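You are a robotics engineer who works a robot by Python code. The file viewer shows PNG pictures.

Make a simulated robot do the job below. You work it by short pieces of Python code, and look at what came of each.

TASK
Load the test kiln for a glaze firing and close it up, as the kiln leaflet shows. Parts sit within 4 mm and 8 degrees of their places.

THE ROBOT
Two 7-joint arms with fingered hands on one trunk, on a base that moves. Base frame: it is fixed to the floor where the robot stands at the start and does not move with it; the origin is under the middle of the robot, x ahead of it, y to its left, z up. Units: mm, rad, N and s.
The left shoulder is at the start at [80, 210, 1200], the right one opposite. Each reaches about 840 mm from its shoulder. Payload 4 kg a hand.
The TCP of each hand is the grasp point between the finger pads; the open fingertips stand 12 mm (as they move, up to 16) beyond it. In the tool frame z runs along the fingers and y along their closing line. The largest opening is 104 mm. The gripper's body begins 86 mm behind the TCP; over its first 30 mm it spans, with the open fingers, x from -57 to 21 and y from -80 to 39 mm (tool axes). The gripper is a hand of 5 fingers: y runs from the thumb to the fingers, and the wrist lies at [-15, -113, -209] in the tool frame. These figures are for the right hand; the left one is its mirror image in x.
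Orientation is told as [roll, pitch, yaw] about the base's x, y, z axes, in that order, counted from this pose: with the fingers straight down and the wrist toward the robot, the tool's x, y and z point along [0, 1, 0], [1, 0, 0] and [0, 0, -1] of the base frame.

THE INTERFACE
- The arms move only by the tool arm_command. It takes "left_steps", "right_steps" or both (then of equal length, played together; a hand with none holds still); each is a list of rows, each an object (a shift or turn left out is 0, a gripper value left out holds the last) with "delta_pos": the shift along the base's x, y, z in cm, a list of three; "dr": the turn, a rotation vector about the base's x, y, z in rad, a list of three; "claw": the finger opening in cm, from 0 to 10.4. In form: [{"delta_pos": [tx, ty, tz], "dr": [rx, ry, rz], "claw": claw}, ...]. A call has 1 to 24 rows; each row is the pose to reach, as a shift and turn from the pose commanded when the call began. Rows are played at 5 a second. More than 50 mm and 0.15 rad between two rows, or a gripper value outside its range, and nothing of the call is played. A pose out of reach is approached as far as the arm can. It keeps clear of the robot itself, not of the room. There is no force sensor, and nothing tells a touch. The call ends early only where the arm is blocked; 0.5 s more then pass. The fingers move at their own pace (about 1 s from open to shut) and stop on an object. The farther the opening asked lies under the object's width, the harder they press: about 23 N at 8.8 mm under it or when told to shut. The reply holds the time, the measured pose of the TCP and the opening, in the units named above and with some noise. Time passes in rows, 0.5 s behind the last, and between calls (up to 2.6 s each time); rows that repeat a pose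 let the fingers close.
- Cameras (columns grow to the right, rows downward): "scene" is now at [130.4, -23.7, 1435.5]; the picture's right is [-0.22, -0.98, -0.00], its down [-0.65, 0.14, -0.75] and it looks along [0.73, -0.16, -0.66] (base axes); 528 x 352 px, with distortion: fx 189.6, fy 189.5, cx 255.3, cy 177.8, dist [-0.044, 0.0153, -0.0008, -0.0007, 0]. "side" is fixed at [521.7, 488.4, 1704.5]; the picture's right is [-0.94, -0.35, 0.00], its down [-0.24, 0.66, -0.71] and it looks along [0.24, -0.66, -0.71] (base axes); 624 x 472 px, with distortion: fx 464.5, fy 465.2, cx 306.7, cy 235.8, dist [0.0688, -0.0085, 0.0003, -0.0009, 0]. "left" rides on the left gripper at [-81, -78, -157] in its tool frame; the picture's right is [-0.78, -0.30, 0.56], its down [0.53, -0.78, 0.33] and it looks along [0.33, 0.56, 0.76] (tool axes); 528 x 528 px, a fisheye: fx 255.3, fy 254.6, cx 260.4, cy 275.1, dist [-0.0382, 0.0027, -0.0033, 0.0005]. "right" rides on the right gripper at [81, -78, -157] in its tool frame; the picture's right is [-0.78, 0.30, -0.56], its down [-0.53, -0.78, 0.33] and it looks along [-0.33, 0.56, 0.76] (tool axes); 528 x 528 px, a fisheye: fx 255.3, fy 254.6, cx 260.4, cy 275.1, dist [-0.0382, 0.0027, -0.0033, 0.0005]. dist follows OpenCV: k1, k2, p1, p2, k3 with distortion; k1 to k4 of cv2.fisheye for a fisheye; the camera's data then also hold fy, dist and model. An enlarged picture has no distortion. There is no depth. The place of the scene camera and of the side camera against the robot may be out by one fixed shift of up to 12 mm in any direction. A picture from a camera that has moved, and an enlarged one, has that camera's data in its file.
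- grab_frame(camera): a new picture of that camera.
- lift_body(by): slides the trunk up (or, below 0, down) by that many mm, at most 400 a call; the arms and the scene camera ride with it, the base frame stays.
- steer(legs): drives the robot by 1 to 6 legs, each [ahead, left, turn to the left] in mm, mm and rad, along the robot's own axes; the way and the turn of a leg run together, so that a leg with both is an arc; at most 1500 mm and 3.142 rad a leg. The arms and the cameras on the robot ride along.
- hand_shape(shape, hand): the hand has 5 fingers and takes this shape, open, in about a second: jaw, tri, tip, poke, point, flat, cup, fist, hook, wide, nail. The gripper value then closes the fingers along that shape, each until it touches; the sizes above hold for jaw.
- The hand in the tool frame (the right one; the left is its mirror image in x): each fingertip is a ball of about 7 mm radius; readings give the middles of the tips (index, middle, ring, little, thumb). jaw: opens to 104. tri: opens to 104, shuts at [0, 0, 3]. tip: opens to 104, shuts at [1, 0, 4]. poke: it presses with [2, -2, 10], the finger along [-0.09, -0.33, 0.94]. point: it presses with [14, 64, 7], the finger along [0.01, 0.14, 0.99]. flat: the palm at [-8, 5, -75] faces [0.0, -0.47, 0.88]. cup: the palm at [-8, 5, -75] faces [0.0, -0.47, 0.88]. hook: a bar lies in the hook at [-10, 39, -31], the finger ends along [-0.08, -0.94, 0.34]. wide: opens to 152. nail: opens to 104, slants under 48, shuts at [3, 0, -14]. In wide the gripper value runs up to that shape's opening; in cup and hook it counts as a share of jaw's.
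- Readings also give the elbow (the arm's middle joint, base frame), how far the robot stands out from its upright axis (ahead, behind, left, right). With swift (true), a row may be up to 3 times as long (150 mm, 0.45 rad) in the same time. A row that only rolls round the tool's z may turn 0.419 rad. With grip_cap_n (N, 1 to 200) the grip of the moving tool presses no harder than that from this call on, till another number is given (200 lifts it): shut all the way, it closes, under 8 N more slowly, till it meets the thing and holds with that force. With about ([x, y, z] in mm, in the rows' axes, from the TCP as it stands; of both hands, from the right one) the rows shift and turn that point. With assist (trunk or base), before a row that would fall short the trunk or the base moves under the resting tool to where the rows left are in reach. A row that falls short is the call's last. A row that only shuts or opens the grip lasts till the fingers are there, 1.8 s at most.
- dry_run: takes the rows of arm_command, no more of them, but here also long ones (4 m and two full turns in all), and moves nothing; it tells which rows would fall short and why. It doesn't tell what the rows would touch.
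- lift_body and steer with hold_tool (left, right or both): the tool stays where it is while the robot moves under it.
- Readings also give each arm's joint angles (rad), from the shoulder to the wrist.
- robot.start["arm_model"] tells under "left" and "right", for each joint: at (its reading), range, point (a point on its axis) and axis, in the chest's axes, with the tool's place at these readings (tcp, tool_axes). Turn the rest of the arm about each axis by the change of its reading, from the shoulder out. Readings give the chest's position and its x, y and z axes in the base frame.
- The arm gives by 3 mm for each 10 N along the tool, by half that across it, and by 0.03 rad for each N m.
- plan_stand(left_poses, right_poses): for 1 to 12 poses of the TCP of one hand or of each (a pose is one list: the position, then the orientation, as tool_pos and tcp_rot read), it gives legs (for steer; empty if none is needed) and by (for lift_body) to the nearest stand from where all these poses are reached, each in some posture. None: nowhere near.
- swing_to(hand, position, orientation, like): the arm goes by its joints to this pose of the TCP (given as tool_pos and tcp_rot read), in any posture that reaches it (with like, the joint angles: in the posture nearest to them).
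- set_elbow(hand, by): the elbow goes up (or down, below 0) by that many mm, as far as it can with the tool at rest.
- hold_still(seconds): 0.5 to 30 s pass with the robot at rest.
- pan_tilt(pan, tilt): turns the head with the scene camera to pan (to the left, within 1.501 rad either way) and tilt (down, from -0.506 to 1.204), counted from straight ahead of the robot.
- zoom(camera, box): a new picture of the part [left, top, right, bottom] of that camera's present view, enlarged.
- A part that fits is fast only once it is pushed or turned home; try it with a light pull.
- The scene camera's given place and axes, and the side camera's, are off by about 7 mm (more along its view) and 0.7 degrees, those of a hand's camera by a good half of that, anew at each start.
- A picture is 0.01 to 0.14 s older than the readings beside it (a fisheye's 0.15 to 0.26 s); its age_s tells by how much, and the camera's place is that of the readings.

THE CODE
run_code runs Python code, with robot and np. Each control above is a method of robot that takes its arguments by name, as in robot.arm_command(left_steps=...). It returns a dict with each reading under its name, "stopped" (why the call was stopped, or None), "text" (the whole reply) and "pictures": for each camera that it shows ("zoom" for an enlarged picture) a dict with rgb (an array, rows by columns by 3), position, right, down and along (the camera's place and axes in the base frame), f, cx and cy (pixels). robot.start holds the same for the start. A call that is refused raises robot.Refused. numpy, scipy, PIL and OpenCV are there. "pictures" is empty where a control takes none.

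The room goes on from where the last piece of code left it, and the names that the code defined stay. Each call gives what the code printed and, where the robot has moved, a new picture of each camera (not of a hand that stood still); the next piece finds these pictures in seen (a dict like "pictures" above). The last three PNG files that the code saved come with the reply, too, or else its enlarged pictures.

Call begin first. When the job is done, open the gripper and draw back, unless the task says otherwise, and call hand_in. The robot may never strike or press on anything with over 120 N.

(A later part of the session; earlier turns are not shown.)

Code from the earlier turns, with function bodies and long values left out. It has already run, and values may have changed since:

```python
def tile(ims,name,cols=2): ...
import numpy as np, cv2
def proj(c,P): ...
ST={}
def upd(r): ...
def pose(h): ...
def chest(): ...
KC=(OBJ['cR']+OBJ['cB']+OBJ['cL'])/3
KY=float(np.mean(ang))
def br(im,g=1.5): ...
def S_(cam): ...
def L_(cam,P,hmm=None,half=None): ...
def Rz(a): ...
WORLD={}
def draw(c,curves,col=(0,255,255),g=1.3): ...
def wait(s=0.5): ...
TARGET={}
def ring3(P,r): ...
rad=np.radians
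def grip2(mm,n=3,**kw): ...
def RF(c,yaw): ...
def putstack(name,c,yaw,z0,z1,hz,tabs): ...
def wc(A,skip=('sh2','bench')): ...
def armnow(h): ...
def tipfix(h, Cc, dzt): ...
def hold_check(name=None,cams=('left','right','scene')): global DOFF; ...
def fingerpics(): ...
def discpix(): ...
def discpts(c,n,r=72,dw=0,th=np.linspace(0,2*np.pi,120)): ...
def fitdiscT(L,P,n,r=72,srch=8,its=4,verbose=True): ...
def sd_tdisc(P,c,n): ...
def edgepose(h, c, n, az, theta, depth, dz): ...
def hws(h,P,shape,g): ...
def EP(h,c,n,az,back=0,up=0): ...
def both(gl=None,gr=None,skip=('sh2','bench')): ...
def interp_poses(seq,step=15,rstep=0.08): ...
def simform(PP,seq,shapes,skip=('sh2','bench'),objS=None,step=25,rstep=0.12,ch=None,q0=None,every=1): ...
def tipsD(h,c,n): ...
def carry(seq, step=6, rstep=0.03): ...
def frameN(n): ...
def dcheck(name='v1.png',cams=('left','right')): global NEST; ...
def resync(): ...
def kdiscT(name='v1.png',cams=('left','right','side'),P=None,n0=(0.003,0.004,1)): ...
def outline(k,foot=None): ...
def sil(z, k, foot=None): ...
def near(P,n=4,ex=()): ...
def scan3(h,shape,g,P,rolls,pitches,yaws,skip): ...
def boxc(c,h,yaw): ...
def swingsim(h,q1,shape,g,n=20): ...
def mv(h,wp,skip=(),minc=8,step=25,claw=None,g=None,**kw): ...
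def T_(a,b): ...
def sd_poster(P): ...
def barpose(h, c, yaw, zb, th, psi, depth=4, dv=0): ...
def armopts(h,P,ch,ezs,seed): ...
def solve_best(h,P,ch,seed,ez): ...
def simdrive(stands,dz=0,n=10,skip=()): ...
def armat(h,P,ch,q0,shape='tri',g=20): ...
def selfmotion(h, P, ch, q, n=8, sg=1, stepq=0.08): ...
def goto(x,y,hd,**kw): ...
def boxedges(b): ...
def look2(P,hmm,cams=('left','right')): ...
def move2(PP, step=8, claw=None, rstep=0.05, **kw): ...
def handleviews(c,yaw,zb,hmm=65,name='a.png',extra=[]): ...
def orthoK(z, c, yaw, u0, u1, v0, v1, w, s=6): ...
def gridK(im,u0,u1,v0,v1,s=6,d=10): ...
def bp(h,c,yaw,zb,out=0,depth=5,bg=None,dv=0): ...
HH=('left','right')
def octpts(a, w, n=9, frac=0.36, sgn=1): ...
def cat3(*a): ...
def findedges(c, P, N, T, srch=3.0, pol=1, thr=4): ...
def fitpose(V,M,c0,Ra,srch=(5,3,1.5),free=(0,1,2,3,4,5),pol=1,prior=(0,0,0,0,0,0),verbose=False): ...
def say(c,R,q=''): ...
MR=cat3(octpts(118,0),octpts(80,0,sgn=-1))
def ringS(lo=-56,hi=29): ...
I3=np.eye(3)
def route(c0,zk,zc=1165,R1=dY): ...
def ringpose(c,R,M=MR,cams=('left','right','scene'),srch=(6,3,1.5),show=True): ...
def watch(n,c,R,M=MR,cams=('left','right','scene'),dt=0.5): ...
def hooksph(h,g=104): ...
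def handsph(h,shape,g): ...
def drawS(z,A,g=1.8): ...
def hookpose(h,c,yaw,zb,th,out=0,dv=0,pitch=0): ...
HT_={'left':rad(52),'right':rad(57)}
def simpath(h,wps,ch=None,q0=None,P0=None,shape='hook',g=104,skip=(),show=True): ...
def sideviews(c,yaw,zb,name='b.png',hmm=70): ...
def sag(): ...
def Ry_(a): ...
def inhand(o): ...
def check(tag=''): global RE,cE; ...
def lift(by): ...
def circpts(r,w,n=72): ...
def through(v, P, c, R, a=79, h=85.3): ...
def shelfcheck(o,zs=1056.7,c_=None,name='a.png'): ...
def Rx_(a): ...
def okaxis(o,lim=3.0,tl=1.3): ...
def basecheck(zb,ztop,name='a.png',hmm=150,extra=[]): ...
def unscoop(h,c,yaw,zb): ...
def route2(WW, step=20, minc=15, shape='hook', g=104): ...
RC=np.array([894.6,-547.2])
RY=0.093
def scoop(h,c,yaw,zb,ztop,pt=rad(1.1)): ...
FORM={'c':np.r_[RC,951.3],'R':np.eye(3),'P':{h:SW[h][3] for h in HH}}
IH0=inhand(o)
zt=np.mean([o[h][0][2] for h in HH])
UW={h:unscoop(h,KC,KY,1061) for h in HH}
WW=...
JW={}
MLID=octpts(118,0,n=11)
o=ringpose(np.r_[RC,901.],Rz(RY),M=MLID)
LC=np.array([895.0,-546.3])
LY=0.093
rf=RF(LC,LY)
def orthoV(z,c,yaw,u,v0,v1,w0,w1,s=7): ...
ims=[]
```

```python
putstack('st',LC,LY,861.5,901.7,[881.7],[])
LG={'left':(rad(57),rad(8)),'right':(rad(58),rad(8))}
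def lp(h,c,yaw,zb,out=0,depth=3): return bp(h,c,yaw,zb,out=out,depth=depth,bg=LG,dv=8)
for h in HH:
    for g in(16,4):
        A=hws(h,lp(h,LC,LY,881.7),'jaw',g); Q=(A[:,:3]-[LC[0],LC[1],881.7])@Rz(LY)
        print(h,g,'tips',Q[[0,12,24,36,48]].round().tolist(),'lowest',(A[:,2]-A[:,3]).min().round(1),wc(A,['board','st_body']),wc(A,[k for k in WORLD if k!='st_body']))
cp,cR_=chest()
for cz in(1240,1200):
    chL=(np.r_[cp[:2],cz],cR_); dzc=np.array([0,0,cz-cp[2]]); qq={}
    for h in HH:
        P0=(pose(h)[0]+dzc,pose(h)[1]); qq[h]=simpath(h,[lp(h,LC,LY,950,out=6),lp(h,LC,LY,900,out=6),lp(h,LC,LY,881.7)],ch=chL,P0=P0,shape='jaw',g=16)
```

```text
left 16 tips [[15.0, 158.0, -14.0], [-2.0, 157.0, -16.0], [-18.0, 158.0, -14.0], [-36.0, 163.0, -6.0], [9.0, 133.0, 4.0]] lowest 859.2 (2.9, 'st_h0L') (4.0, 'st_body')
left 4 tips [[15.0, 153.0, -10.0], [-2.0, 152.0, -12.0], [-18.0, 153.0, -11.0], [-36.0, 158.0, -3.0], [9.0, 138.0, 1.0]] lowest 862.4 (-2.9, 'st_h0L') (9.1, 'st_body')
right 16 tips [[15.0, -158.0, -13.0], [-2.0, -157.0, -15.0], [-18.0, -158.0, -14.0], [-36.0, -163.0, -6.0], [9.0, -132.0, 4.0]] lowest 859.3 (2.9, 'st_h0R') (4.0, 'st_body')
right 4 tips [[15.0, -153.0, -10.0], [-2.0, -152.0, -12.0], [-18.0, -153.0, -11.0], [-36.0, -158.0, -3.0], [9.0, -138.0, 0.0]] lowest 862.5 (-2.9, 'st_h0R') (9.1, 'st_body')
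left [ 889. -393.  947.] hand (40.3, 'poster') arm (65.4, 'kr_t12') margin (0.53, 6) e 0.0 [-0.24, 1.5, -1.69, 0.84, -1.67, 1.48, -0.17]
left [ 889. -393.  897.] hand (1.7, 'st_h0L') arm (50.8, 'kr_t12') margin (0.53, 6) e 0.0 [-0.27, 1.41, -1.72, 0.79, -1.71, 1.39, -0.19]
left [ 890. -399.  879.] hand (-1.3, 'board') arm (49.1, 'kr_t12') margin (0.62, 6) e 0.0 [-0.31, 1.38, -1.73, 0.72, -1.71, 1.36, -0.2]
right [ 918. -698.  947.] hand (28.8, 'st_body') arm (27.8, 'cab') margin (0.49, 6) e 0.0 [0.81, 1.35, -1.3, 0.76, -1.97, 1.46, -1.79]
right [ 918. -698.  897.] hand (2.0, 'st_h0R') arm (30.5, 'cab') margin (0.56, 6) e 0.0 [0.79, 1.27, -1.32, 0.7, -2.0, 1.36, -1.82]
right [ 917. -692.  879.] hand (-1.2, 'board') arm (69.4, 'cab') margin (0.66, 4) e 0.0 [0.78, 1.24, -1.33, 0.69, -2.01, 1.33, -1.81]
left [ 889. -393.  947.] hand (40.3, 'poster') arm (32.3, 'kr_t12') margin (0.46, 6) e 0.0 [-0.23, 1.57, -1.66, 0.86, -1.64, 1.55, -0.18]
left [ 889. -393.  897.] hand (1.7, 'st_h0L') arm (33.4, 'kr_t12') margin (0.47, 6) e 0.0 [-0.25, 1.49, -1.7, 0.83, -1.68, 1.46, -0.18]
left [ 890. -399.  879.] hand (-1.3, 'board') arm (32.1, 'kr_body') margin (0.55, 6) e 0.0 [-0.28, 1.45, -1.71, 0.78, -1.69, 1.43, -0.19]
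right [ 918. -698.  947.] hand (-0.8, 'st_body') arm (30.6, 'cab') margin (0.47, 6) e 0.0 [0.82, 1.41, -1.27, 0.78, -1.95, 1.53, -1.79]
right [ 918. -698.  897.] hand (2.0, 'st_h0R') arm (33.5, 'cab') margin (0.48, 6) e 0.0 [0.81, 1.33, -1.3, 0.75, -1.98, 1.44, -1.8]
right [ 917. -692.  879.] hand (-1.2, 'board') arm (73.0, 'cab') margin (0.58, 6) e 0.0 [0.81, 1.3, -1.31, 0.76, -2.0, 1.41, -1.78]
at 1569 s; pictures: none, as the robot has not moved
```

```python
x0,y0,h0=ST['robot x, y, heading']; simdrive([(x0,y0,h0)],dz=-150,n=1)
r=upd(robot.lift_body(by=-150)); wait(); both(skip=())
WW=[{h:lp(h,LC,LY,955,out=6) for h in HH}]
route2(WW,step=15,shape='jaw',g=17,minc=15); both(skip=())
move2({h:lp(h,LC,LY,908,out=5) for h in HH},step=6); both(skip=())
o=ringpose(np.r_[LC,902.],Rz(LY),M=MLID,cams=HH)
Z=handleviews(LC,LY,881.7,hmm=55)
ims=[]
for h,(u0,u1) in(('left',(-180,-110)),('right',(110,180))):
    ims.append(gridK(br(orthoK(Z[h],LC,LY,u0,u1,-45,50,881.7),2.2),u0,u1,-45,50))
tile(ims,'b.png',2)
```

```text
[ 363.3 -209.2   -0.1] [(94.6, 'kr_h1R'), (74.0, 'st_body')]
pair 162 L (94.3, 'kr_h1R') (168.0, 'kiln') R (74.4, 'st_body') elbows [761.5, 57.7, 1288.5] [526.3, -675.0, 1158.7] chest 1278.3
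clearance (41.6, 'poster', [889.0, -393.0, 952.0]) joint margin 0.58 q [-0.26, 1.44, -1.7, 0.8, -1.7, 1.43, -0.18] elbow [ 753.  -99. 1242.]
clearance (22.2, 'cab', [918.0, -698.0, 952.0]) joint margin 0.49 q [0.8, 1.29, -1.31, 0.71, -2.0, 1.39, -1.81] elbow [ 579. -664. 1191.]
errors {'left': [1.0, -0.1, 1.0], 'right': [-0.3, -1.3, -0.7]}
pair 210 L (42.7, 'poster') (165.0, 'l2') R (22.3, 'cab') elbows [752.1, -93.7, 1245.1] [572.8, -667.3, 1192.0] chest 1278.0
errors {'left': [0.3, 0.5, 3.1], 'right': [0.1, 0.0, -0.8]}
pair 206 L (6.9, 'st_h0L') (150.0, 'l2') R (4.2, 'st_h0R') elbows [746.2, -105.4, 1219.2] [574.9, -658.9, 1170.7] chest 1278.0
left c [893.4, -545.3, 902.7] tilt(x,y) 0.24,-0.27 yaw 0.0926 (77, 88, 0.15)
right c [896.2, -549.2, 901.6] tilt(x,y) -0.05,0.33 yaw 0.0947 (69, 70, 0.14)
at 1579 s; pictures: scene, right, left, side, a.png, b.png
```

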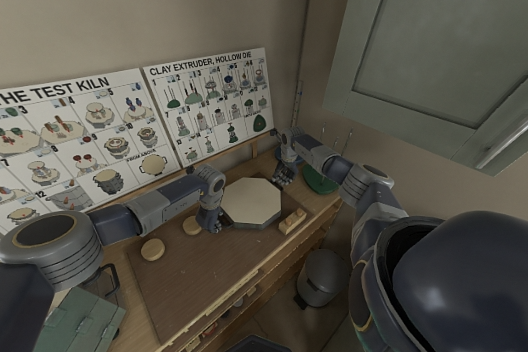

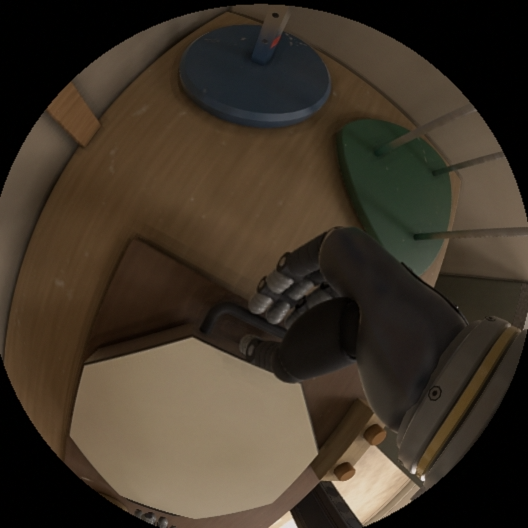

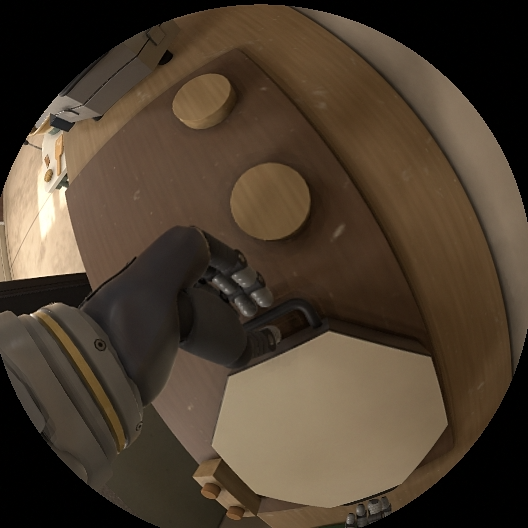

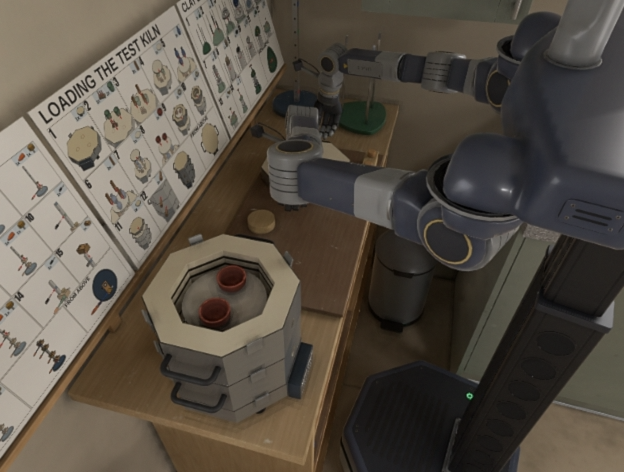

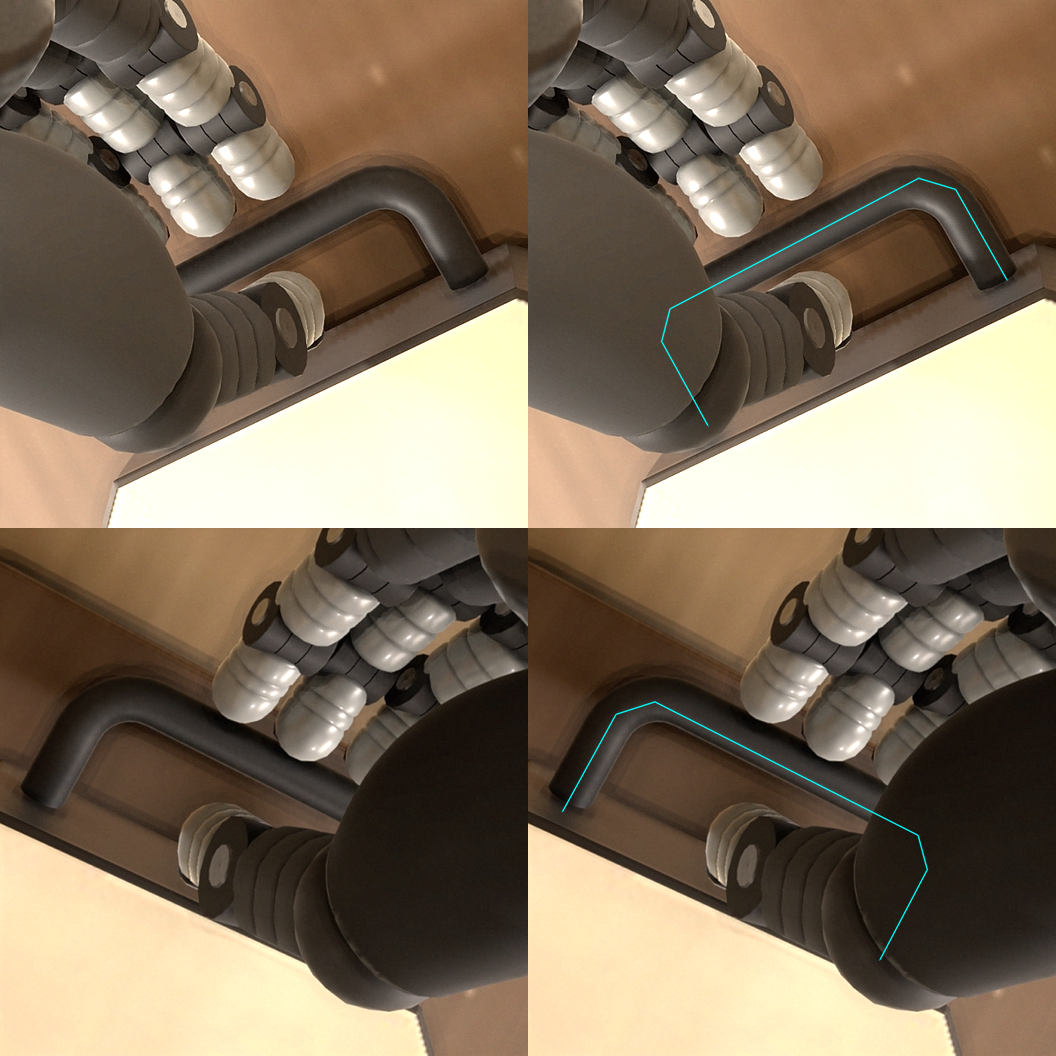

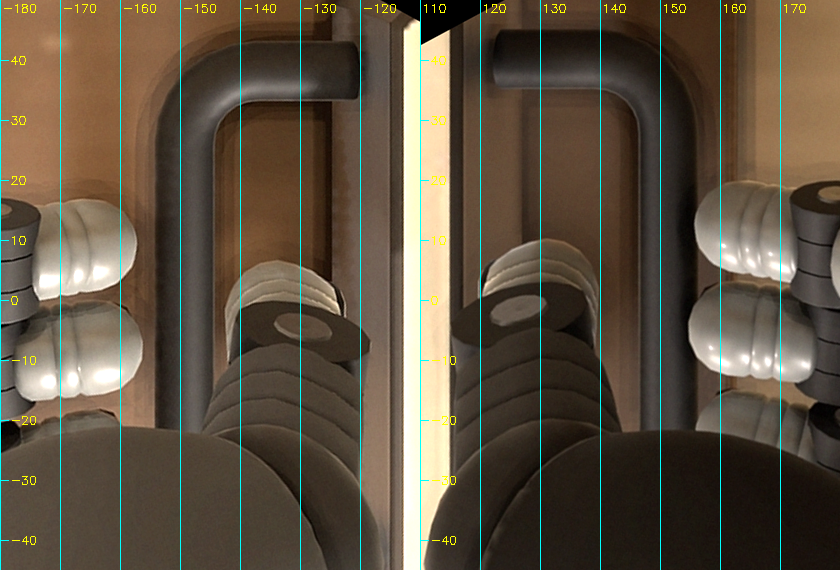

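```python
DO={'left':0.8,'right':2.3}
move2({h:lp(h,LC,LY,895,out=5+DO[h]) for h in HH},step=4)
PL={h:lp(h,LC,LY,882.2,out=DO[h]) for h in HH}
move2(PL,step=3)
pre={h:pose(h) for h in HH}
grip2(0,n=4,grip_cap_n=14); wait()
for h in HH: print(h,ST[h+'_finger_gap'],(pose(h)[0]-pre[h][0]).round(1),np.array(ST[h+'_fingertips']).round().tolist())
o=ringpose(np.r_[LC,902.],Rz(LY),M=MLID,cams=HH)
Z=handleviews(LC,LY,881.7,hmm=50); sideviews(LC,LY,881.7)
```

```text
errors {'left': [-2.0, -0.6, -1.4], 'right': [1.0, 2.1, 1.8]}
errors {'left': [0.3, 1.6, 1.3], 'right': [-0.8, -1.1, 1.5]}
left 2.4 [ 0.8 -1.9 -4.4] [[-6.0, 5.0, 3.0], [11.0, 4.0, 3.0], [28.0, 4.0, 1.0], [42.0, 4.0, -12.0], [-0.0, -12.0, 3.0]]
right 3.5 [ 0.6  0.8 -4.3] [[7.0, 5.0, 3.0], [-12.0, 4.0, 1.0], [-27.0, 4.0, 1.0], [-43.0, 7.0, -12.0], [-1.0, -10.0, 2.0]]
left c [894.9, -546.8, 902.8] tilt(x,y) 0.25,-0.27 yaw 0.0931 (55, 66, 0.14)
right c [896.2, -548.3, 901.6] tilt(x,y) -0.25,-0.27 yaw 0.0976 (55, 55, 0.09)
at 1585 s; pictures: scene, right, left, side, a.png, b.png
```

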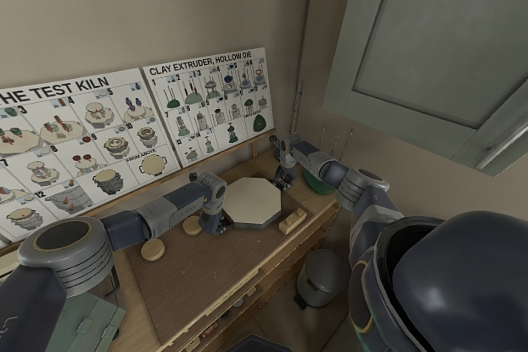

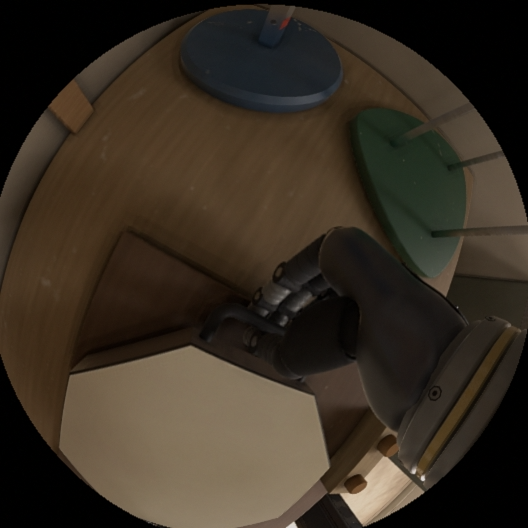

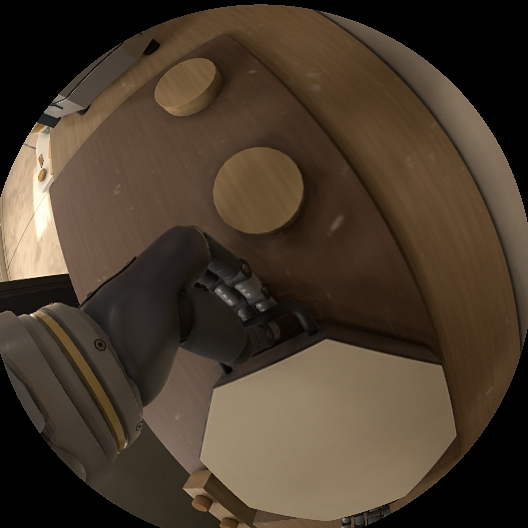

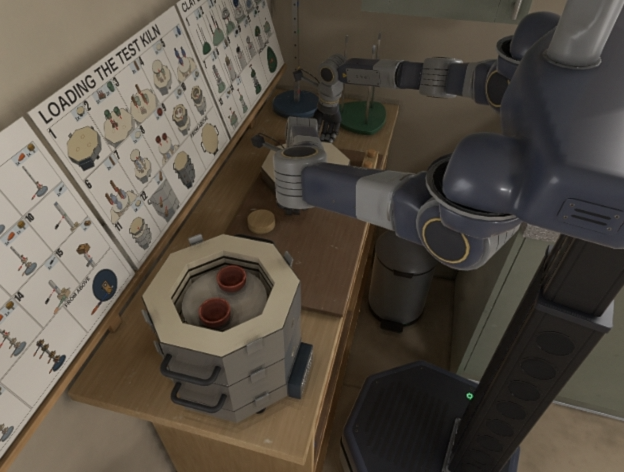

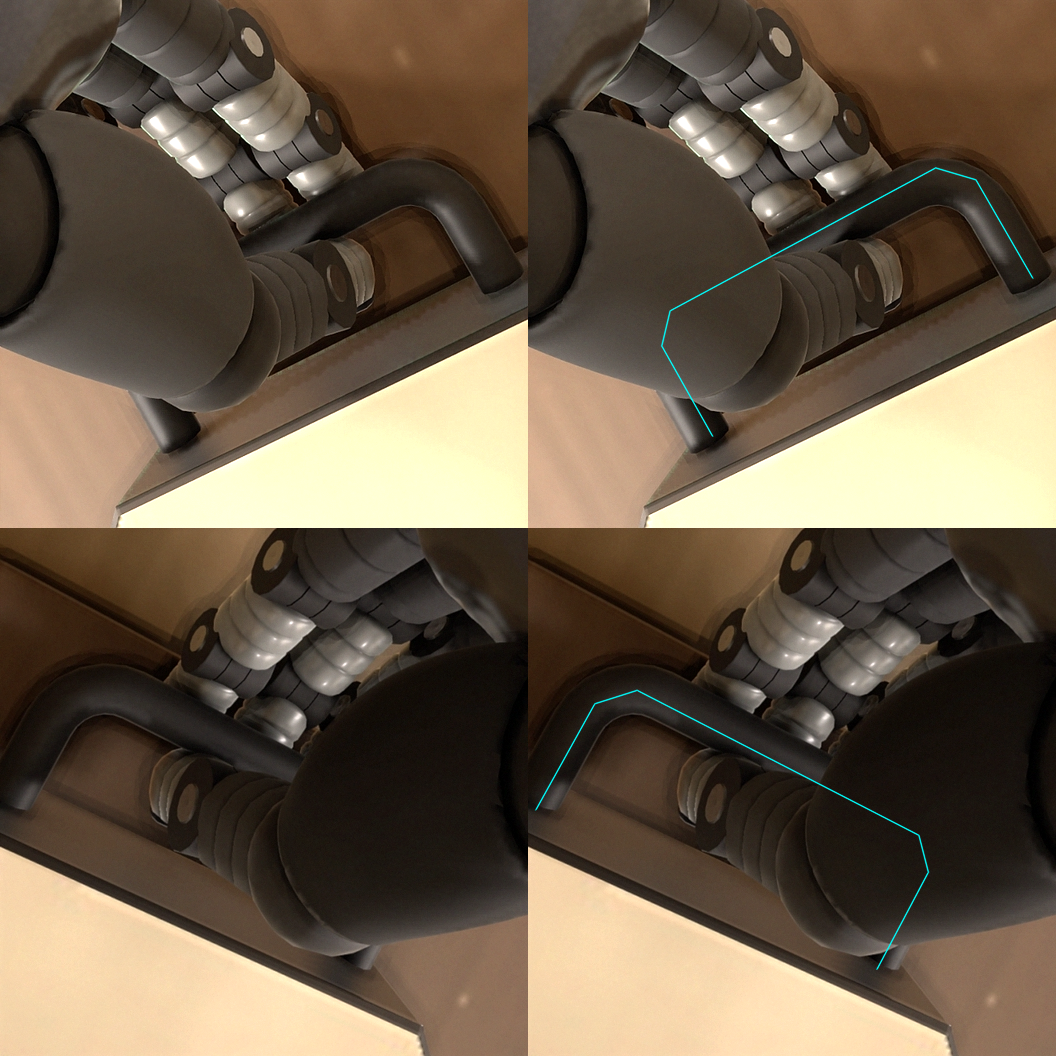

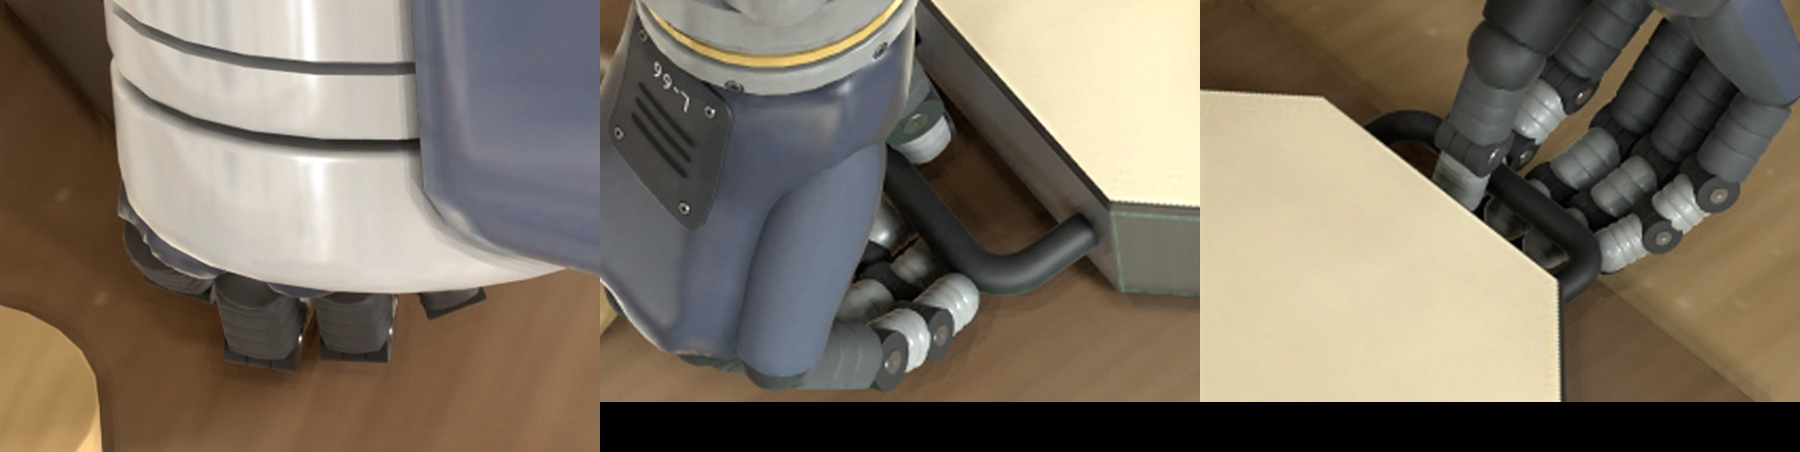

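```python
FORM={'c':np.r_[LC,882.],'R':np.eye(3),'P':dict(PL)}
T0={h:np.array(ST[h+'_fingertips']) for h in HH}
carry([(np.r_[LC,900.],I3)],step=2)
def watch(n,c,R,M=MR,cams=HH,dt=0.5):
    for i in range(n):
        wait(dt); o=ringpose(c,R,M,cams=cams,show=False,srch=(8,4,1.5))
        print(ST['t'],' | '.join(f"{k[0]} {np.degrees(v[1][0,2]):5.2f} {np.degrees(v[1][1,2]):5.2f} z{v[0][2]:.1f}" for k,v in o.items()),[ST[h+'_finger_gap'] for h in HH],[np.array(ST[h+'_fingertips'])[:,1].round().astype(int).tolist() for h in HH],inhand(o).round(1).tolist())
    return o
o=watch(10,np.r_[LC,920.],Rz(LY),M=MLID)
Z=handleviews(LC,LY,899,hmm=50); sideviews(LC,LY,899)
```

```text
at [ 895.  -546.3  900. ] hand errors [[1.7, -0.8, -1.1], [-1.5, 0.2, -2.2]] gaps 2.0 2.9
1588.5 l  0.81  0.33 z920.6 | r  0.86 -0.22 z921.0 [2.0, 2.9] [[5, 4, 4, 3, -12], [5, 4, 4, 6, -10]] [[62.6, 168.7, 170.8], [-58.7, 169.3, 153.0]]
1589.0 l  0.81  0.33 z920.6 | r  0.87 -0.18 z921.0 [2.0, 2.9] [[5, 4, 4, 3, -12], [5, 4, 4, 6, -10]] [[62.6, 168.7, 170.8], [-58.7, 169.3, 153.0]]
1589.5 l  0.81  0.33 z920.6 | r  0.87 -0.22 z921.0 [2.0, 2.9] [[5, 4, 4, 3, -12], [5, 4, 4, 6, -10]] [[62.6, 168.7, 170.8], [-58.7, 169.3, 153.0]]
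1590.0 l  0.83  0.30 z920.6 | r  0.92 -0.18 z921.0 [2.1, 2.9] [[5, 4, 4, 5, -12], [5, 4, 4, 6, -10]] [[62.6, 168.7, 170.8], [-58.7, 169.2, 153.0]]
1590.5 l  1.84 -0.10 z920.7 | r  1.39 -0.15 z921.1 [1.8, 2.9] [[5, 4, 5, 5, -12], [5, 4, 4, 6, -10]] [[63.2, 168.7, 170.6], [-58.9, 169.1, 152.8]]
1591.0 l  1.51  0.24 z920.5 | r  1.41 -0.13 z921.1 [1.8, 2.9] [[5, 4, 5, 5, -12], [5, 4, 4, 6, -10]] [[62.9, 168.6, 170.8], [-58.9, 169.1, 152.8]]
1591.5 l  1.99 -0.09 z920.8 | r  1.48 -0.13 z921.1 [1.8, 2.9] [[5, 4, 5, 5, -12], [5, 4, 2, 6, -11]] [[63.3, 168.7, 170.5], [-59.1, 169.1, 152.8]]
1592.0 l  1.99 -0.09 z920.8 | r  1.48 -0.14 z921.1 [1.8, 2.9] [[5, 4, 5, 5, -12], [5, 4, 2, 6, -11]] [[63.3, 168.7, 170.5], [-59.1, 169.1, 152.8]]
1592.6 l  1.99 -0.09 z920.8 | r  1.48 -0.13 z921.1 [1.8, 2.9] [[5, 4, 5, 5, -12], [5, 4, 2, 6, -11]] [[63.3, 168.7, 170.5], [-59.1, 169.1, 152.8]]
1593.1 l  1.99 -0.08 z920.7 | r  1.47 -0.12 z921.1 [1.8, 2.5] [[5, 4, 5, 5, -12], [5, 4, 2, 6, -11]] [[63.3, 168.7, 170.5], [-59.1, 169.1, 152.8]]
at 1593 s; pictures: scene, right, left, side, a.png, b.png
```

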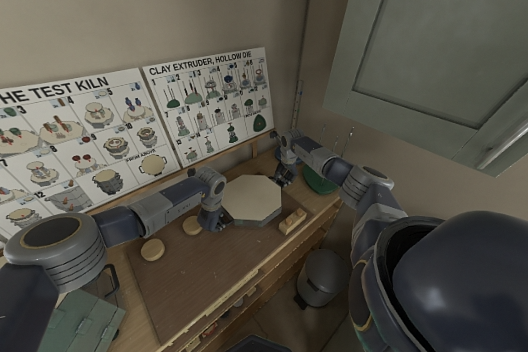

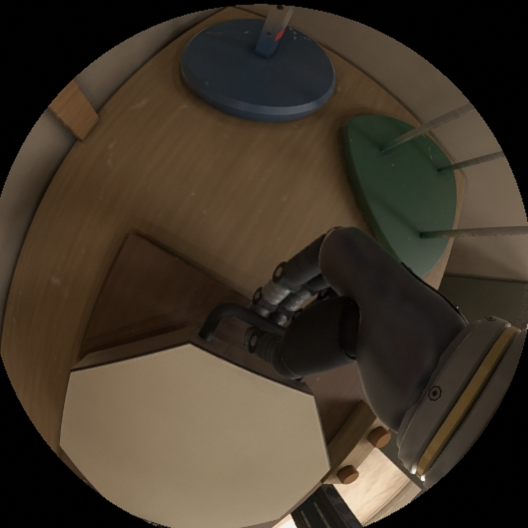

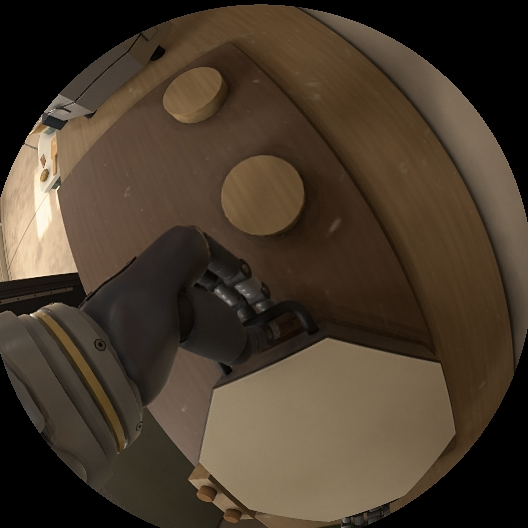

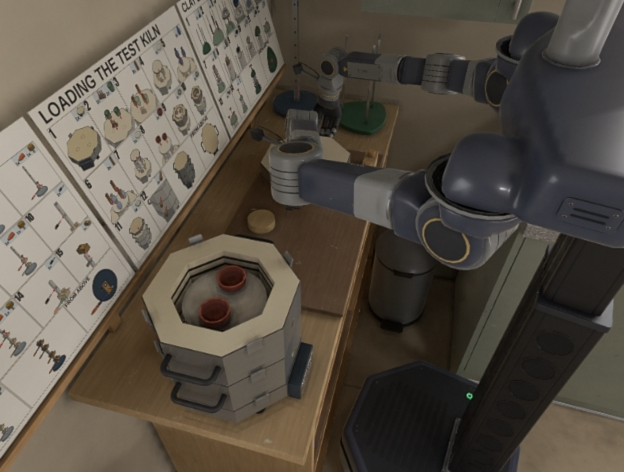

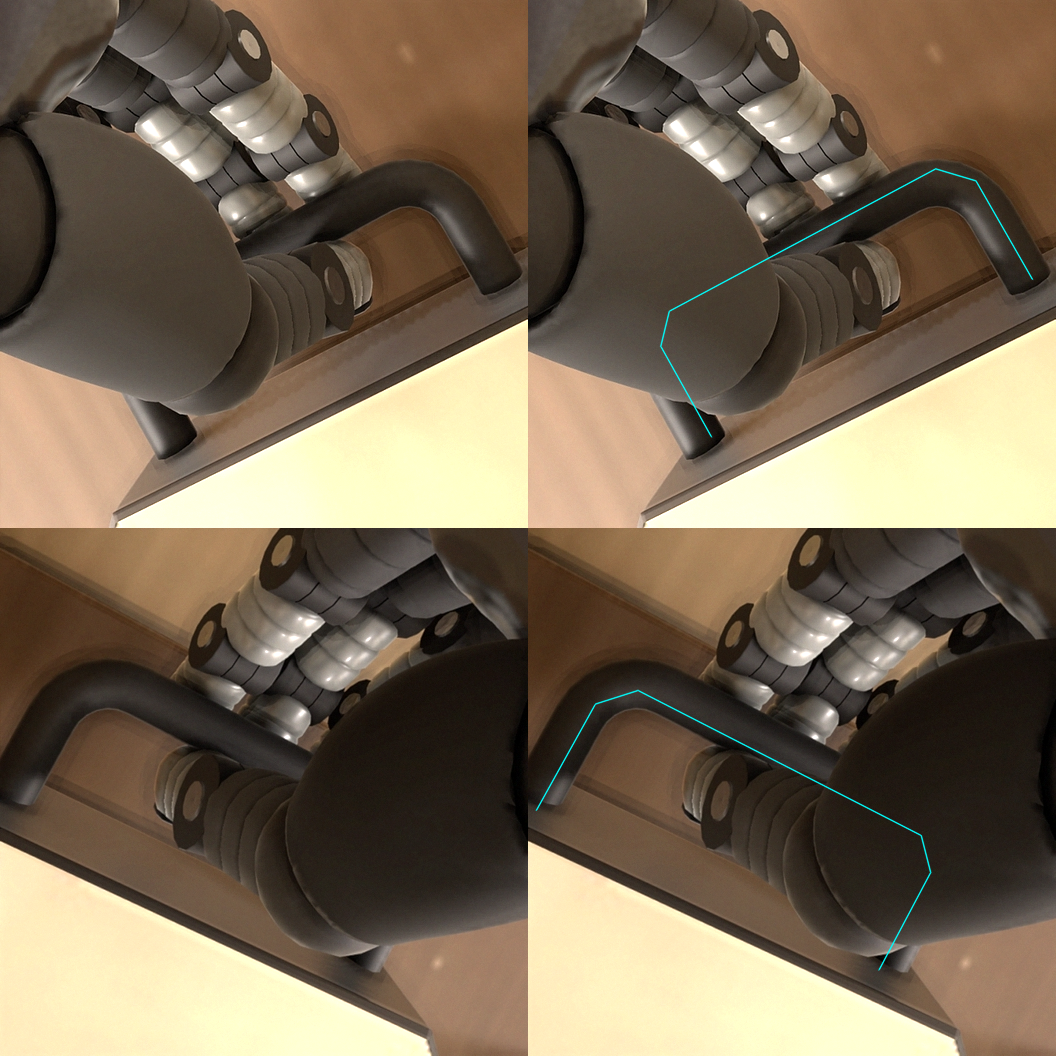

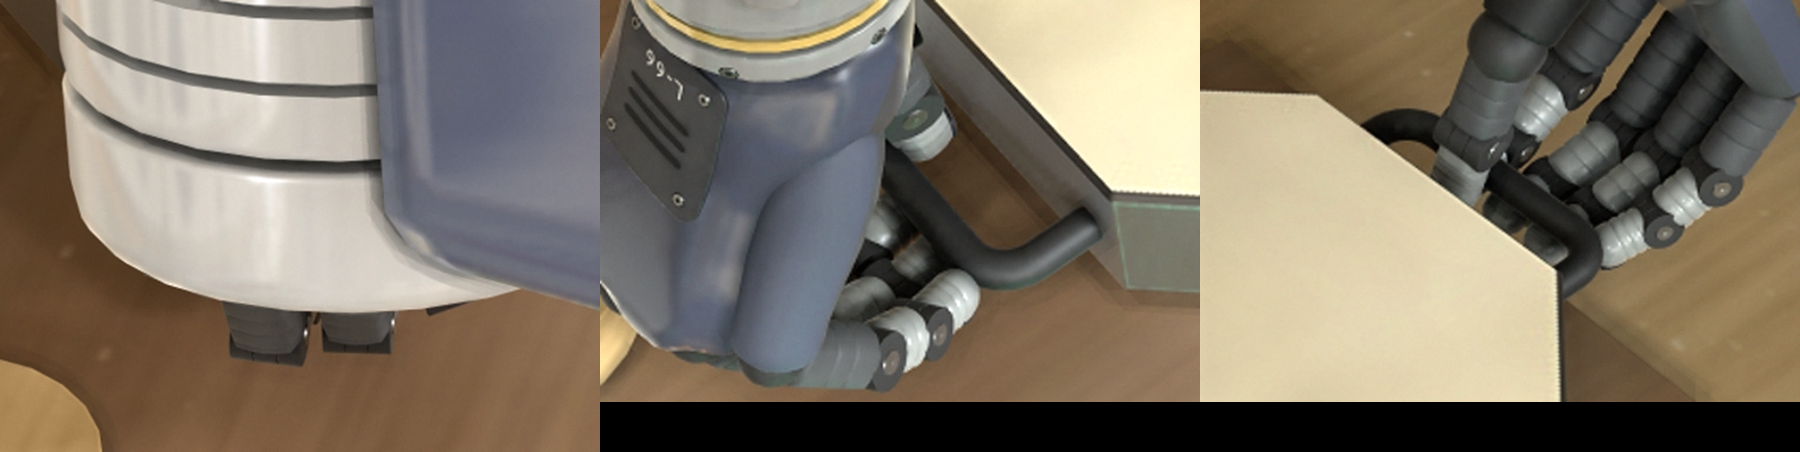

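```python
for k in [k for k in WORLD if k.startswith('st_')]: WORLD.pop(k)
OL=np.array([s for s in ringS(-20,20) if np.hypot(*s[:2])>100]); OLw=np.c_[OL[:,:3]@Rz(LY).T,OL[:,3]]
Rl=Rz(KY-0.094)@Ry_(rad(-1.4))
c1=np.array([880,-525,935.]); c2=np.array([845,-430,945.])
qq=simform(FORM['P'],[(FORM['c'],I3),(c1,Rl),(c2,Rl)],{h:('jaw',3) for h in HH},skip=['bench'],objS=OLw,step=30)
cp,cR_=chest(); P2={h:(c2+Rl@(FORM['P'][h][0]-FORM['c']),Rl@FORM['P'][h][1]) for h in HH}
for dz in(60,120):
    u_=np.array([0,0,dz]); simform({h:(P2[h][0]+u_,P2[h][1]) for h in HH},[(c2+u_,Rl),(c2+u_+[0,0,1],Rl)],{h:('jaw',3) for h in HH},skip=['bench'],objS=OLw,ch=(cp+u_,cR_),q0=qq,every=2)
u_=np.array([0,0,178.])
q=simform({h:(P2[h][0]+u_,P2[h][1]) for h in HH},[(c2+u_,Rl),(np.array([820,-330,1145.]),Rl),(np.array([812,-200,1160.]),Rl),(np.r_[KC[:2],1160],Rl)],{h:('jaw',3) for h in HH},skip=['bench'],objS=OLw,step=45,ch=(cp+u_,cR_),q0=qq)
```

```text
[ 895. -546.  900.] l dq0.00 q4 0.70 q6 1.33 mg0.67(j4) (20.7, 'board') e0 | r dq0.00 q4 0.66 q6 1.28 mg0.62(j4) (20.8, 'board') e0 200 (19.5, 'board')
[ 888. -536.  918.] l dq0.14 q4 0.84 q6 1.35 mg0.66(j6) (38.0, 'board') e0 | r dq0.15 q4 0.81 q6 1.33 mg0.68(j6) (38.4, 'board') e0 205 (28.7, 'block')
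[ 880. -525.  935.] l dq0.12 q4 0.96 q6 1.38 mg0.63(j6) (52.0, 'puck2') e0 | r dq0.13 q4 0.94 q6 1.37 mg0.64(j6) (50.7, 'cab') e0 209 (28.0, 'block')
[ 871. -501.  938.] l dq0.14 q4 1.10 q6 1.38 mg0.63(j6) (49.4, 'puck2') e0 | r dq0.12 q4 1.06 q6 1.40 mg0.61(j6) (58.6, 'board') e0 211 (25.9, 'block')
[ 862. -478.  940.] l dq0.12 q4 1.22 q6 1.38 mg0.63(j6) (50.5, 'puck2') e0 | r dq0.11 q4 1.17 q6 1.43 mg0.58(j6) (61.1, 'board') e0 211 (36.2, 'block')
[ 854. -454.  942.] l dq0.11 q4 1.34 q6 1.38 mg0.63(j6) (57.2, 'puck2') e0 | r dq0.10 q4 1.27 q6 1.46 mg0.55(j6) (63.6, 'board') e0 211 (40.5, 'puck2')
[ 845. -430.  945.] l dq0.11 q4 1.44 q6 1.38 mg0.63(j6) (65.3, 'board') e0 | r dq0.09 q4 1.36 q6 1.49 mg0.52(j6) (66.1, 'board') e0 211 (41.9, 'puck2')
[ 845. -430. 1005.] l dq0.00 q4 1.44 q6 1.38 mg0.63(j6) (96.0, 'poster') e0 | r dq0.00 q4 1.36 q6 1.49 mg0.52(j6) (54.2, 'cab') e0 211 (60.9, 'ledge')
[ 845. -430. 1065.] l dq0.00 q4 1.44 q6 1.38 mg0.63(j6) (111.2, 'poster') e0 | r dq0.00 q4 1.36 q6 1.49 mg0.52(j6) (48.1, 'cabh') e0 211 (42.4, 'poster')
[ 845. -430. 1123.] l dq0.00 q4 1.44 q6 1.38 mg0.63(j6) (125.9, 'poster') e0 | r dq0.00 q4 1.36 q6 1.49 mg0.52(j6) (48.1, 'cabh') e0 211 (54.0, 'poster')
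[ 837. -397. 1130.] l dq0.13 q4 1.57 q6 1.38 mg0.63(j6) (129.4, 'kr_h1R') e0 | r dq0.11 q4 1.46 q6 1.53 mg0.48(j6) (52.3, 'cabh') e0 211 (61.2, 'poster')
[ 828. -363. 1138.] l dq0.11 q4 1.69 q6 1.38 mg0.63(j6) (106.5, 'kr_h1R') e0 | r dq0.10 q4 1.54 q6 1.58 mg0.43(j6) (56.3, 'cab') e0 211 (68.4, 'poster')
[ 820. -330. 1145.] l dq0.12 q4 1.79 q6 1.37 mg0.63(j2) (90.3, 'kr_h1R') e0 | r dq0.10 q4 1.62 q6 1.62 mg0.39(j6) (61.2, 'cab') e0 211 (75.7, 'poster')
[ 817. -287. 1150.] l dq0.15 q4 1.87 q6 1.35 mg0.60(j2) (67.1, 'kr_body') e0 | r dq0.12 q4 1.66 q6 1.66 mg0.35(j6) (72.8, 'cab') e0 211 (76.0, 'poster')
[ 815. -243. 1155.] l dq0.16 q4 1.94 q6 1.32 mg0.57(j2) (52.1, 'kr_body') e0 | r dq0.12 q4 1.67 q6 1.70 mg0.31(j6) (88.8, 'cab') e0 211 (76.4, 'poster')
[ 812. -200. 1160.] l dq0.16 q4 1.98 q6 1.28 mg0.53(j2) (48.0, 'kr_t12') e0 | r dq0.13 q4 1.67 q6 1.73 mg0.27(j6) (109.4, 'cab') e0 211 (58.4, 'kr_body')
[ 812. -161. 1160.] l dq0.13 q4 1.99 q6 1.24 mg0.52(j2) (50.3, 'kr_body') e0 | r dq0.12 q4 1.63 q6 1.74 mg0.26(j6) (132.9, 'cab') e0 211 (38.2, 'kr_t12')
[ 813. -122. 1160.] l dq0.14 q4 1.97 q6 1.21 mg0.50(j2) (50.3, 'kr_body') e0 | r dq0.13 q4 1.58 q6 1.75 mg0.26(j6) (143.1, 'poster') e0 211 (32.7, 'kr_t12')
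[ 813.  -83. 1160.] l dq0.15 q4 1.93 q6 1.17 mg0.49(j2) (50.3, 'kr_body') e0 | r dq0.13 q4 1.51 q6 1.75 mg0.26(j6) (139.6, 'poster') e0 211 (32.4, 'kr_t12')
[ 813.  -44. 1160.] l dq0.15 q4 1.88 q6 1.15 mg0.44(j1) (50.3, 'kr_body') e0 | r dq0.13 q4 1.42 q6 1.74 mg0.27(j6) (133.2, 'kr_h1R') e0 211 (37.8, 'kr_t13')
[ 814.   -6. 1160.] l dq0.15 q4 1.81 q6 1.13 mg0.37(j1) (50.3, 'kr_body') e0 | r dq0.13 q4 1.31 q6 1.72 mg0.28(j6) (107.8, 'kr_h1R') e0 211 (38.6, 'kr_t12')
[ 814.   33. 1160.] l dq0.15 q4 1.73 q6 1.12 mg0.31(j1) (50.3, 'kr_body') e0 | r dq0.13 q4 1.19 q6 1.70 mg0.30(j6) (83.5, 'kr_body') e0 211 (35.7, 'kr_t12')
[ 814.   72. 1160.] l dq0.15 q4 1.63 q6 1.12 mg0.28(j1) (58.5, 'kr_body') e0 | r dq0.14 q4 1.05 q6 1.68 mg0.33(j6) (60.0, 'kr_body') e0 211 (32.3, 'kr_t11')
at 1593 s; pictures: none, as the robot has not moved
```

```python
OFFE=np.array([0,0,20.8]); RE=Rz(LY)
def checkL():
    global RE
    o=ringpose(FORM['c']+OFFE,RE,M=MLID,cams=HH,show=False,srch=(8,4,1.5)); RE=o['right'][1]
    print('L',say(*o['left']),'\nR',say(*o['right']),'\n   in hand',(inhand(o)-IH0).round(1).tolist(),[ST[h+'_finger_gap'] for h in HH],[np.array(ST[h+'_fingertips'])[:,1].round().astype(int).tolist() for h in HH])
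    assert max(ST[h+'_finger_gap'] for h in HH)<5.5 and abs(inhand(o)-IH0).max()<4
    return o
IH0=inhand(o)
carry([(c1,Rl)],step=4); o=checkL()
carry([(c2,Rl)],step=6); o=checkL()
for d in(60,60,56): lift(d)
o=checkL(); both(skip=())
carry([(np.array([820,-330,1145.]),Rl),(np.array([813,-230,1157.]),Rl)],step=7); o=checkL(); both(skip=())
upd(robot.pan_tilt(pan=0.45,tilt=0.75))
```

```text
at [ 880. -525.  935.] hand errors [[1.7, -0.9, -1.1], [-1.1, 0.5, -2.6]] gaps 2.1 2.5
L c [880.6, -526.5, 955.1] tilt(x,y) 1.78,-0.20 yaw 0.0824 (55, 67, 0.2) 
R c [882.1, -528.8, 956.5] tilt(x,y) 1.21,-0.68 yaw 0.0803 (45, 50, 0.07) 
   in hand [[0.3, -0.9, -0.1], [0.3, 0.1, -1.6]] [2.1, 2.5] [[6, 4, 4, 5, -12], [5, 4, 2, 5, -11]]
at [ 845. -430.  945.] hand errors [[1.7, -0.8, -0.7], [-2.1, 0.2, -1.7]] gaps 1.9 2.5
L c [844.9, -430.5, 965.7] tilt(x,y) 1.30,0.07 yaw 0.0826 (63, 67, 0.14) 
R c [846.2, -433.7, 967.6] tilt(x,y) 1.19,-0.72 yaw 0.0849 (40, 47, 0.12) 
   in hand [[-0.6, -0.8, -0.4], [0.6, 0.3, -0.7]] [1.9, 2.5] [[6, 4, 4, 5, -12], [6, 4, 2, 8, -11]]
chest 1339.2 None hand errors [[1.6, -0.4, -1.6], [-0.7, 0.9, -1.5]]
chest 1397.2 None hand errors [[1.3, -2.0, -1.1], [-0.9, 0.9, -2.1]]
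chest 1455.0 None hand errors [[2.3, -0.2, -1.1], [-0.2, 1.7, -1.4]]
L c [845.8, -430.3, 1141.4] tilt(x,y) 0.88,0.01 yaw 0.0824 (66, 67, 0.14) 
R c [846.6, -434.0, 1141.2] tilt(x,y) 0.43,0.81 yaw 0.0851 (40, 42, 0.07) 
   in hand [[-1.0, -0.8, -0.2], [1.3, -0.2, -0.1]] [1.8, 0.9] [[6, 4, 4, 5, -12], [5, 3, 2, 7, -11]]
pair 211 L (122.4, 'poster') (248.0, 'l2') R (48.0, 'cabh') elbows [764.2, 24.8, 1424.9] [523.4, -676.0, 1330.8] chest 1455.0
at [ 813. -230. 1157.] hand errors [[1.8, -0.7, -0.3], [0.4, 1.5, -1.3]] gaps 1.2 2.0
L c [812.1, -230.2, 1178.6] tilt(x,y) 0.39,0.60 yaw 0.0807 (54, 67, 0.14) 
R c [813.2, -231.1, 1176.9] tilt(x,y) -0.59,0.80 yaw 0.0775 (35, 40, 0.05) 
   in hand [[-0.7, -0.9, 0.2], [1.1, 0.4, 2.0]] [1.2, 2.0] [[5, 4, 4, 6, -12], [5, 3, 3, 8, -10]]
pair 211 L (50.5, 'kr_body') (114.0, 'l2') R (98.9, 'cab') elbows [672.7, 209.5, 1469.6] [596.8, -624.4, 1320.2] chest 1452.8
at 1615 s; pictures: scene, right, left, side
```

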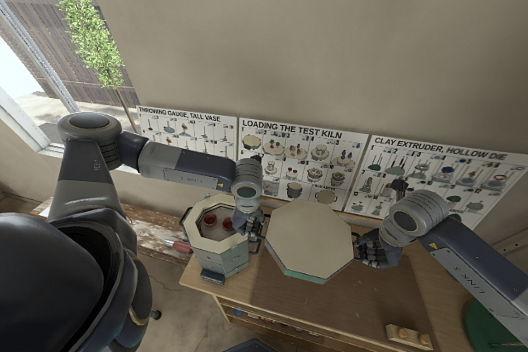

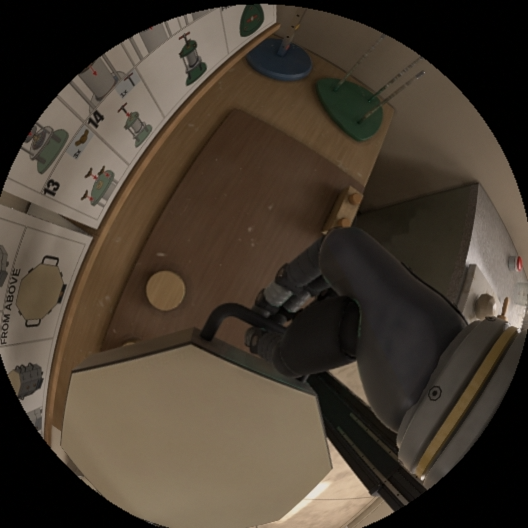

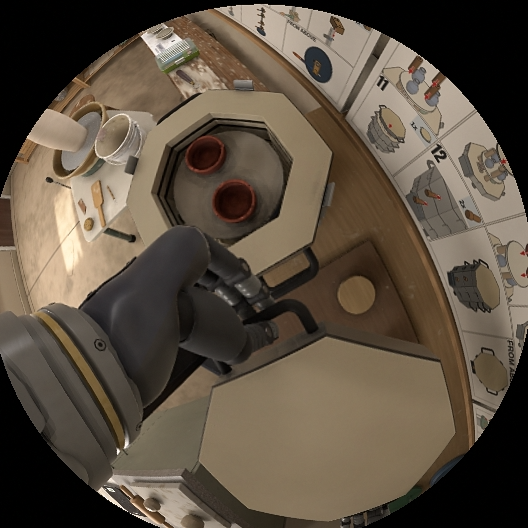

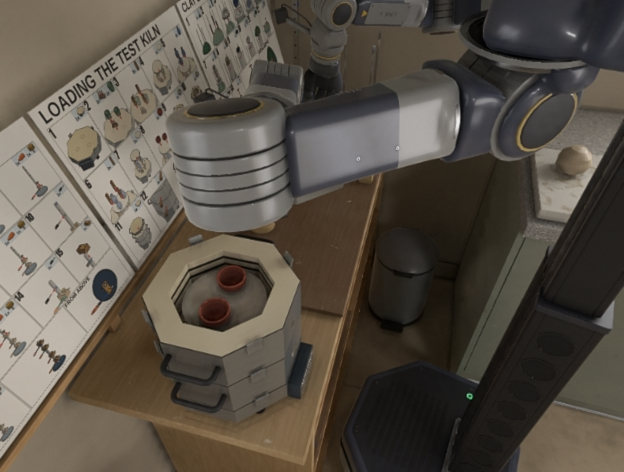

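```python
print({k:np.round(TARGET[k],1).tolist() for k in('b1','b2') if k in TARGET},WORLD['b1'][1:],WORLD['b2'][1:])
ims=[]
for cam in('side','left'):
    v=S_(cam); cc,RR,q_=fitpose([v],MR,np.r_[KC[:2],1089.5],Rz(KY),free=(0,1,5)); e=np.r_[KC[:2],1089.5]-cc; print(cam,e,q_)
    z=L_(cam,np.r_[KC[:2],1075],70); z['position']=z['position']+e
    ims.append(draw(z,[ring3(np.r_[TARGET[k][:2],1079.7],max(r for _,r in WORLD[k][2])) for k in('b1','b2')]+[ring3(np.r_[KC[:2],1056.7],72)],g=1.7))
tile(ims,'a.png')
carry([(np.array([813,-70,1157.]),Rl)],step=7); o=checkL()
carry([(np.array([KC[0]+1,KC[1]-1,1157.]),Rl)],step=7); o=checkL()
lift(-24); o=checkL(); both(skip=()); basecheck(1100,1150,name='b.png')
```

```text
{'b1': [811.5, 108.1, 1079.2], 'b2': [817.4, 36.4, 1079.4]} (array([ 811.6,  109.1, 1056.7]), [(0, 13), (6, 20), (14, 24.5), (23, 25)]) (array([ 818.2,   36.2, 1056.9]), [(0, 13), (6, 20), (14, 24.5), (23, 25)])
side [-1.4  1.   0. ] (75, 121, 0.34)
left [1.4 0.3 0. ] (66, 109, 0.32)
at [ 813.  -70. 1157.] hand errors [[1.2, 1.3, -1.3], [-1.2, 1.7, 0.0]] gaps 1.2 0.0
L c [812.5, -68.8, 1178.5] tilt(x,y) -0.08,0.21 yaw 0.0854 (56, 67, 0.06) 
R c [814.1, -71.0, 1174.4] tilt(x,y) -1.14,0.90 yaw 0.0823 (41, 41, 0.04) 
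   in hand [[-1.6, -1.6, -0.9], [0.2, 0.2, 2.9]] [1.2, 0.0] [[5, 4, 4, 5, -12], [5, 3, 4, 8, -10]]
at [ 815.5   71.3 1157. ] hand errors [[1.4, 3.4, -1.9], [0.9, 3.3, -0.5]] gaps 0.7 0.0
L c [815.3, 74.2, 1178.4] tilt(x,y) 0.52,0.17 yaw 0.0862 (63, 67, 0.07) 
R c [816.4, 72.1, 1176.6] tilt(x,y) 0.09,-0.31 yaw 0.0835 (42, 43, 0.05) 
   in hand [[-1.1, -2.0, -1.6], [0.9, 0.6, 1.0]] [0.7, 0.0] [[5, 4, 3, 5, -12], [5, 3, 4, 8, -8]]
chest 1429.5 None hand errors [[0.7, 1.9, -1.1], [0.9, 3.5, -1.1]]
L c [817.0, 74.6, 1155.1] tilt(x,y) 1.01,0.15 yaw 0.0882 (66, 68, 0.11) 
R c [818.0, 71.7, 1151.3] tilt(x,y) 0.08,1.19 yaw 0.0833 (42, 42, 0.05) 
   in hand [[-1.3, -2.2, -2.0], [0.4, -0.1, 3.2]] [0.6, 0.0] [[5, 4, 3, 4, -11], [6, 3, 2, 8, -8]]
pair 209 L (36.3, 'kr_body') (113.0, 'l3') R (35.8, 'kr_body') elbows [478.0, 291.6, 1459.7] [696.8, -379.4, 1329.2] chest 1429.5
at 1627 s; pictures: scene, right, left, side, a.png, b.png
```

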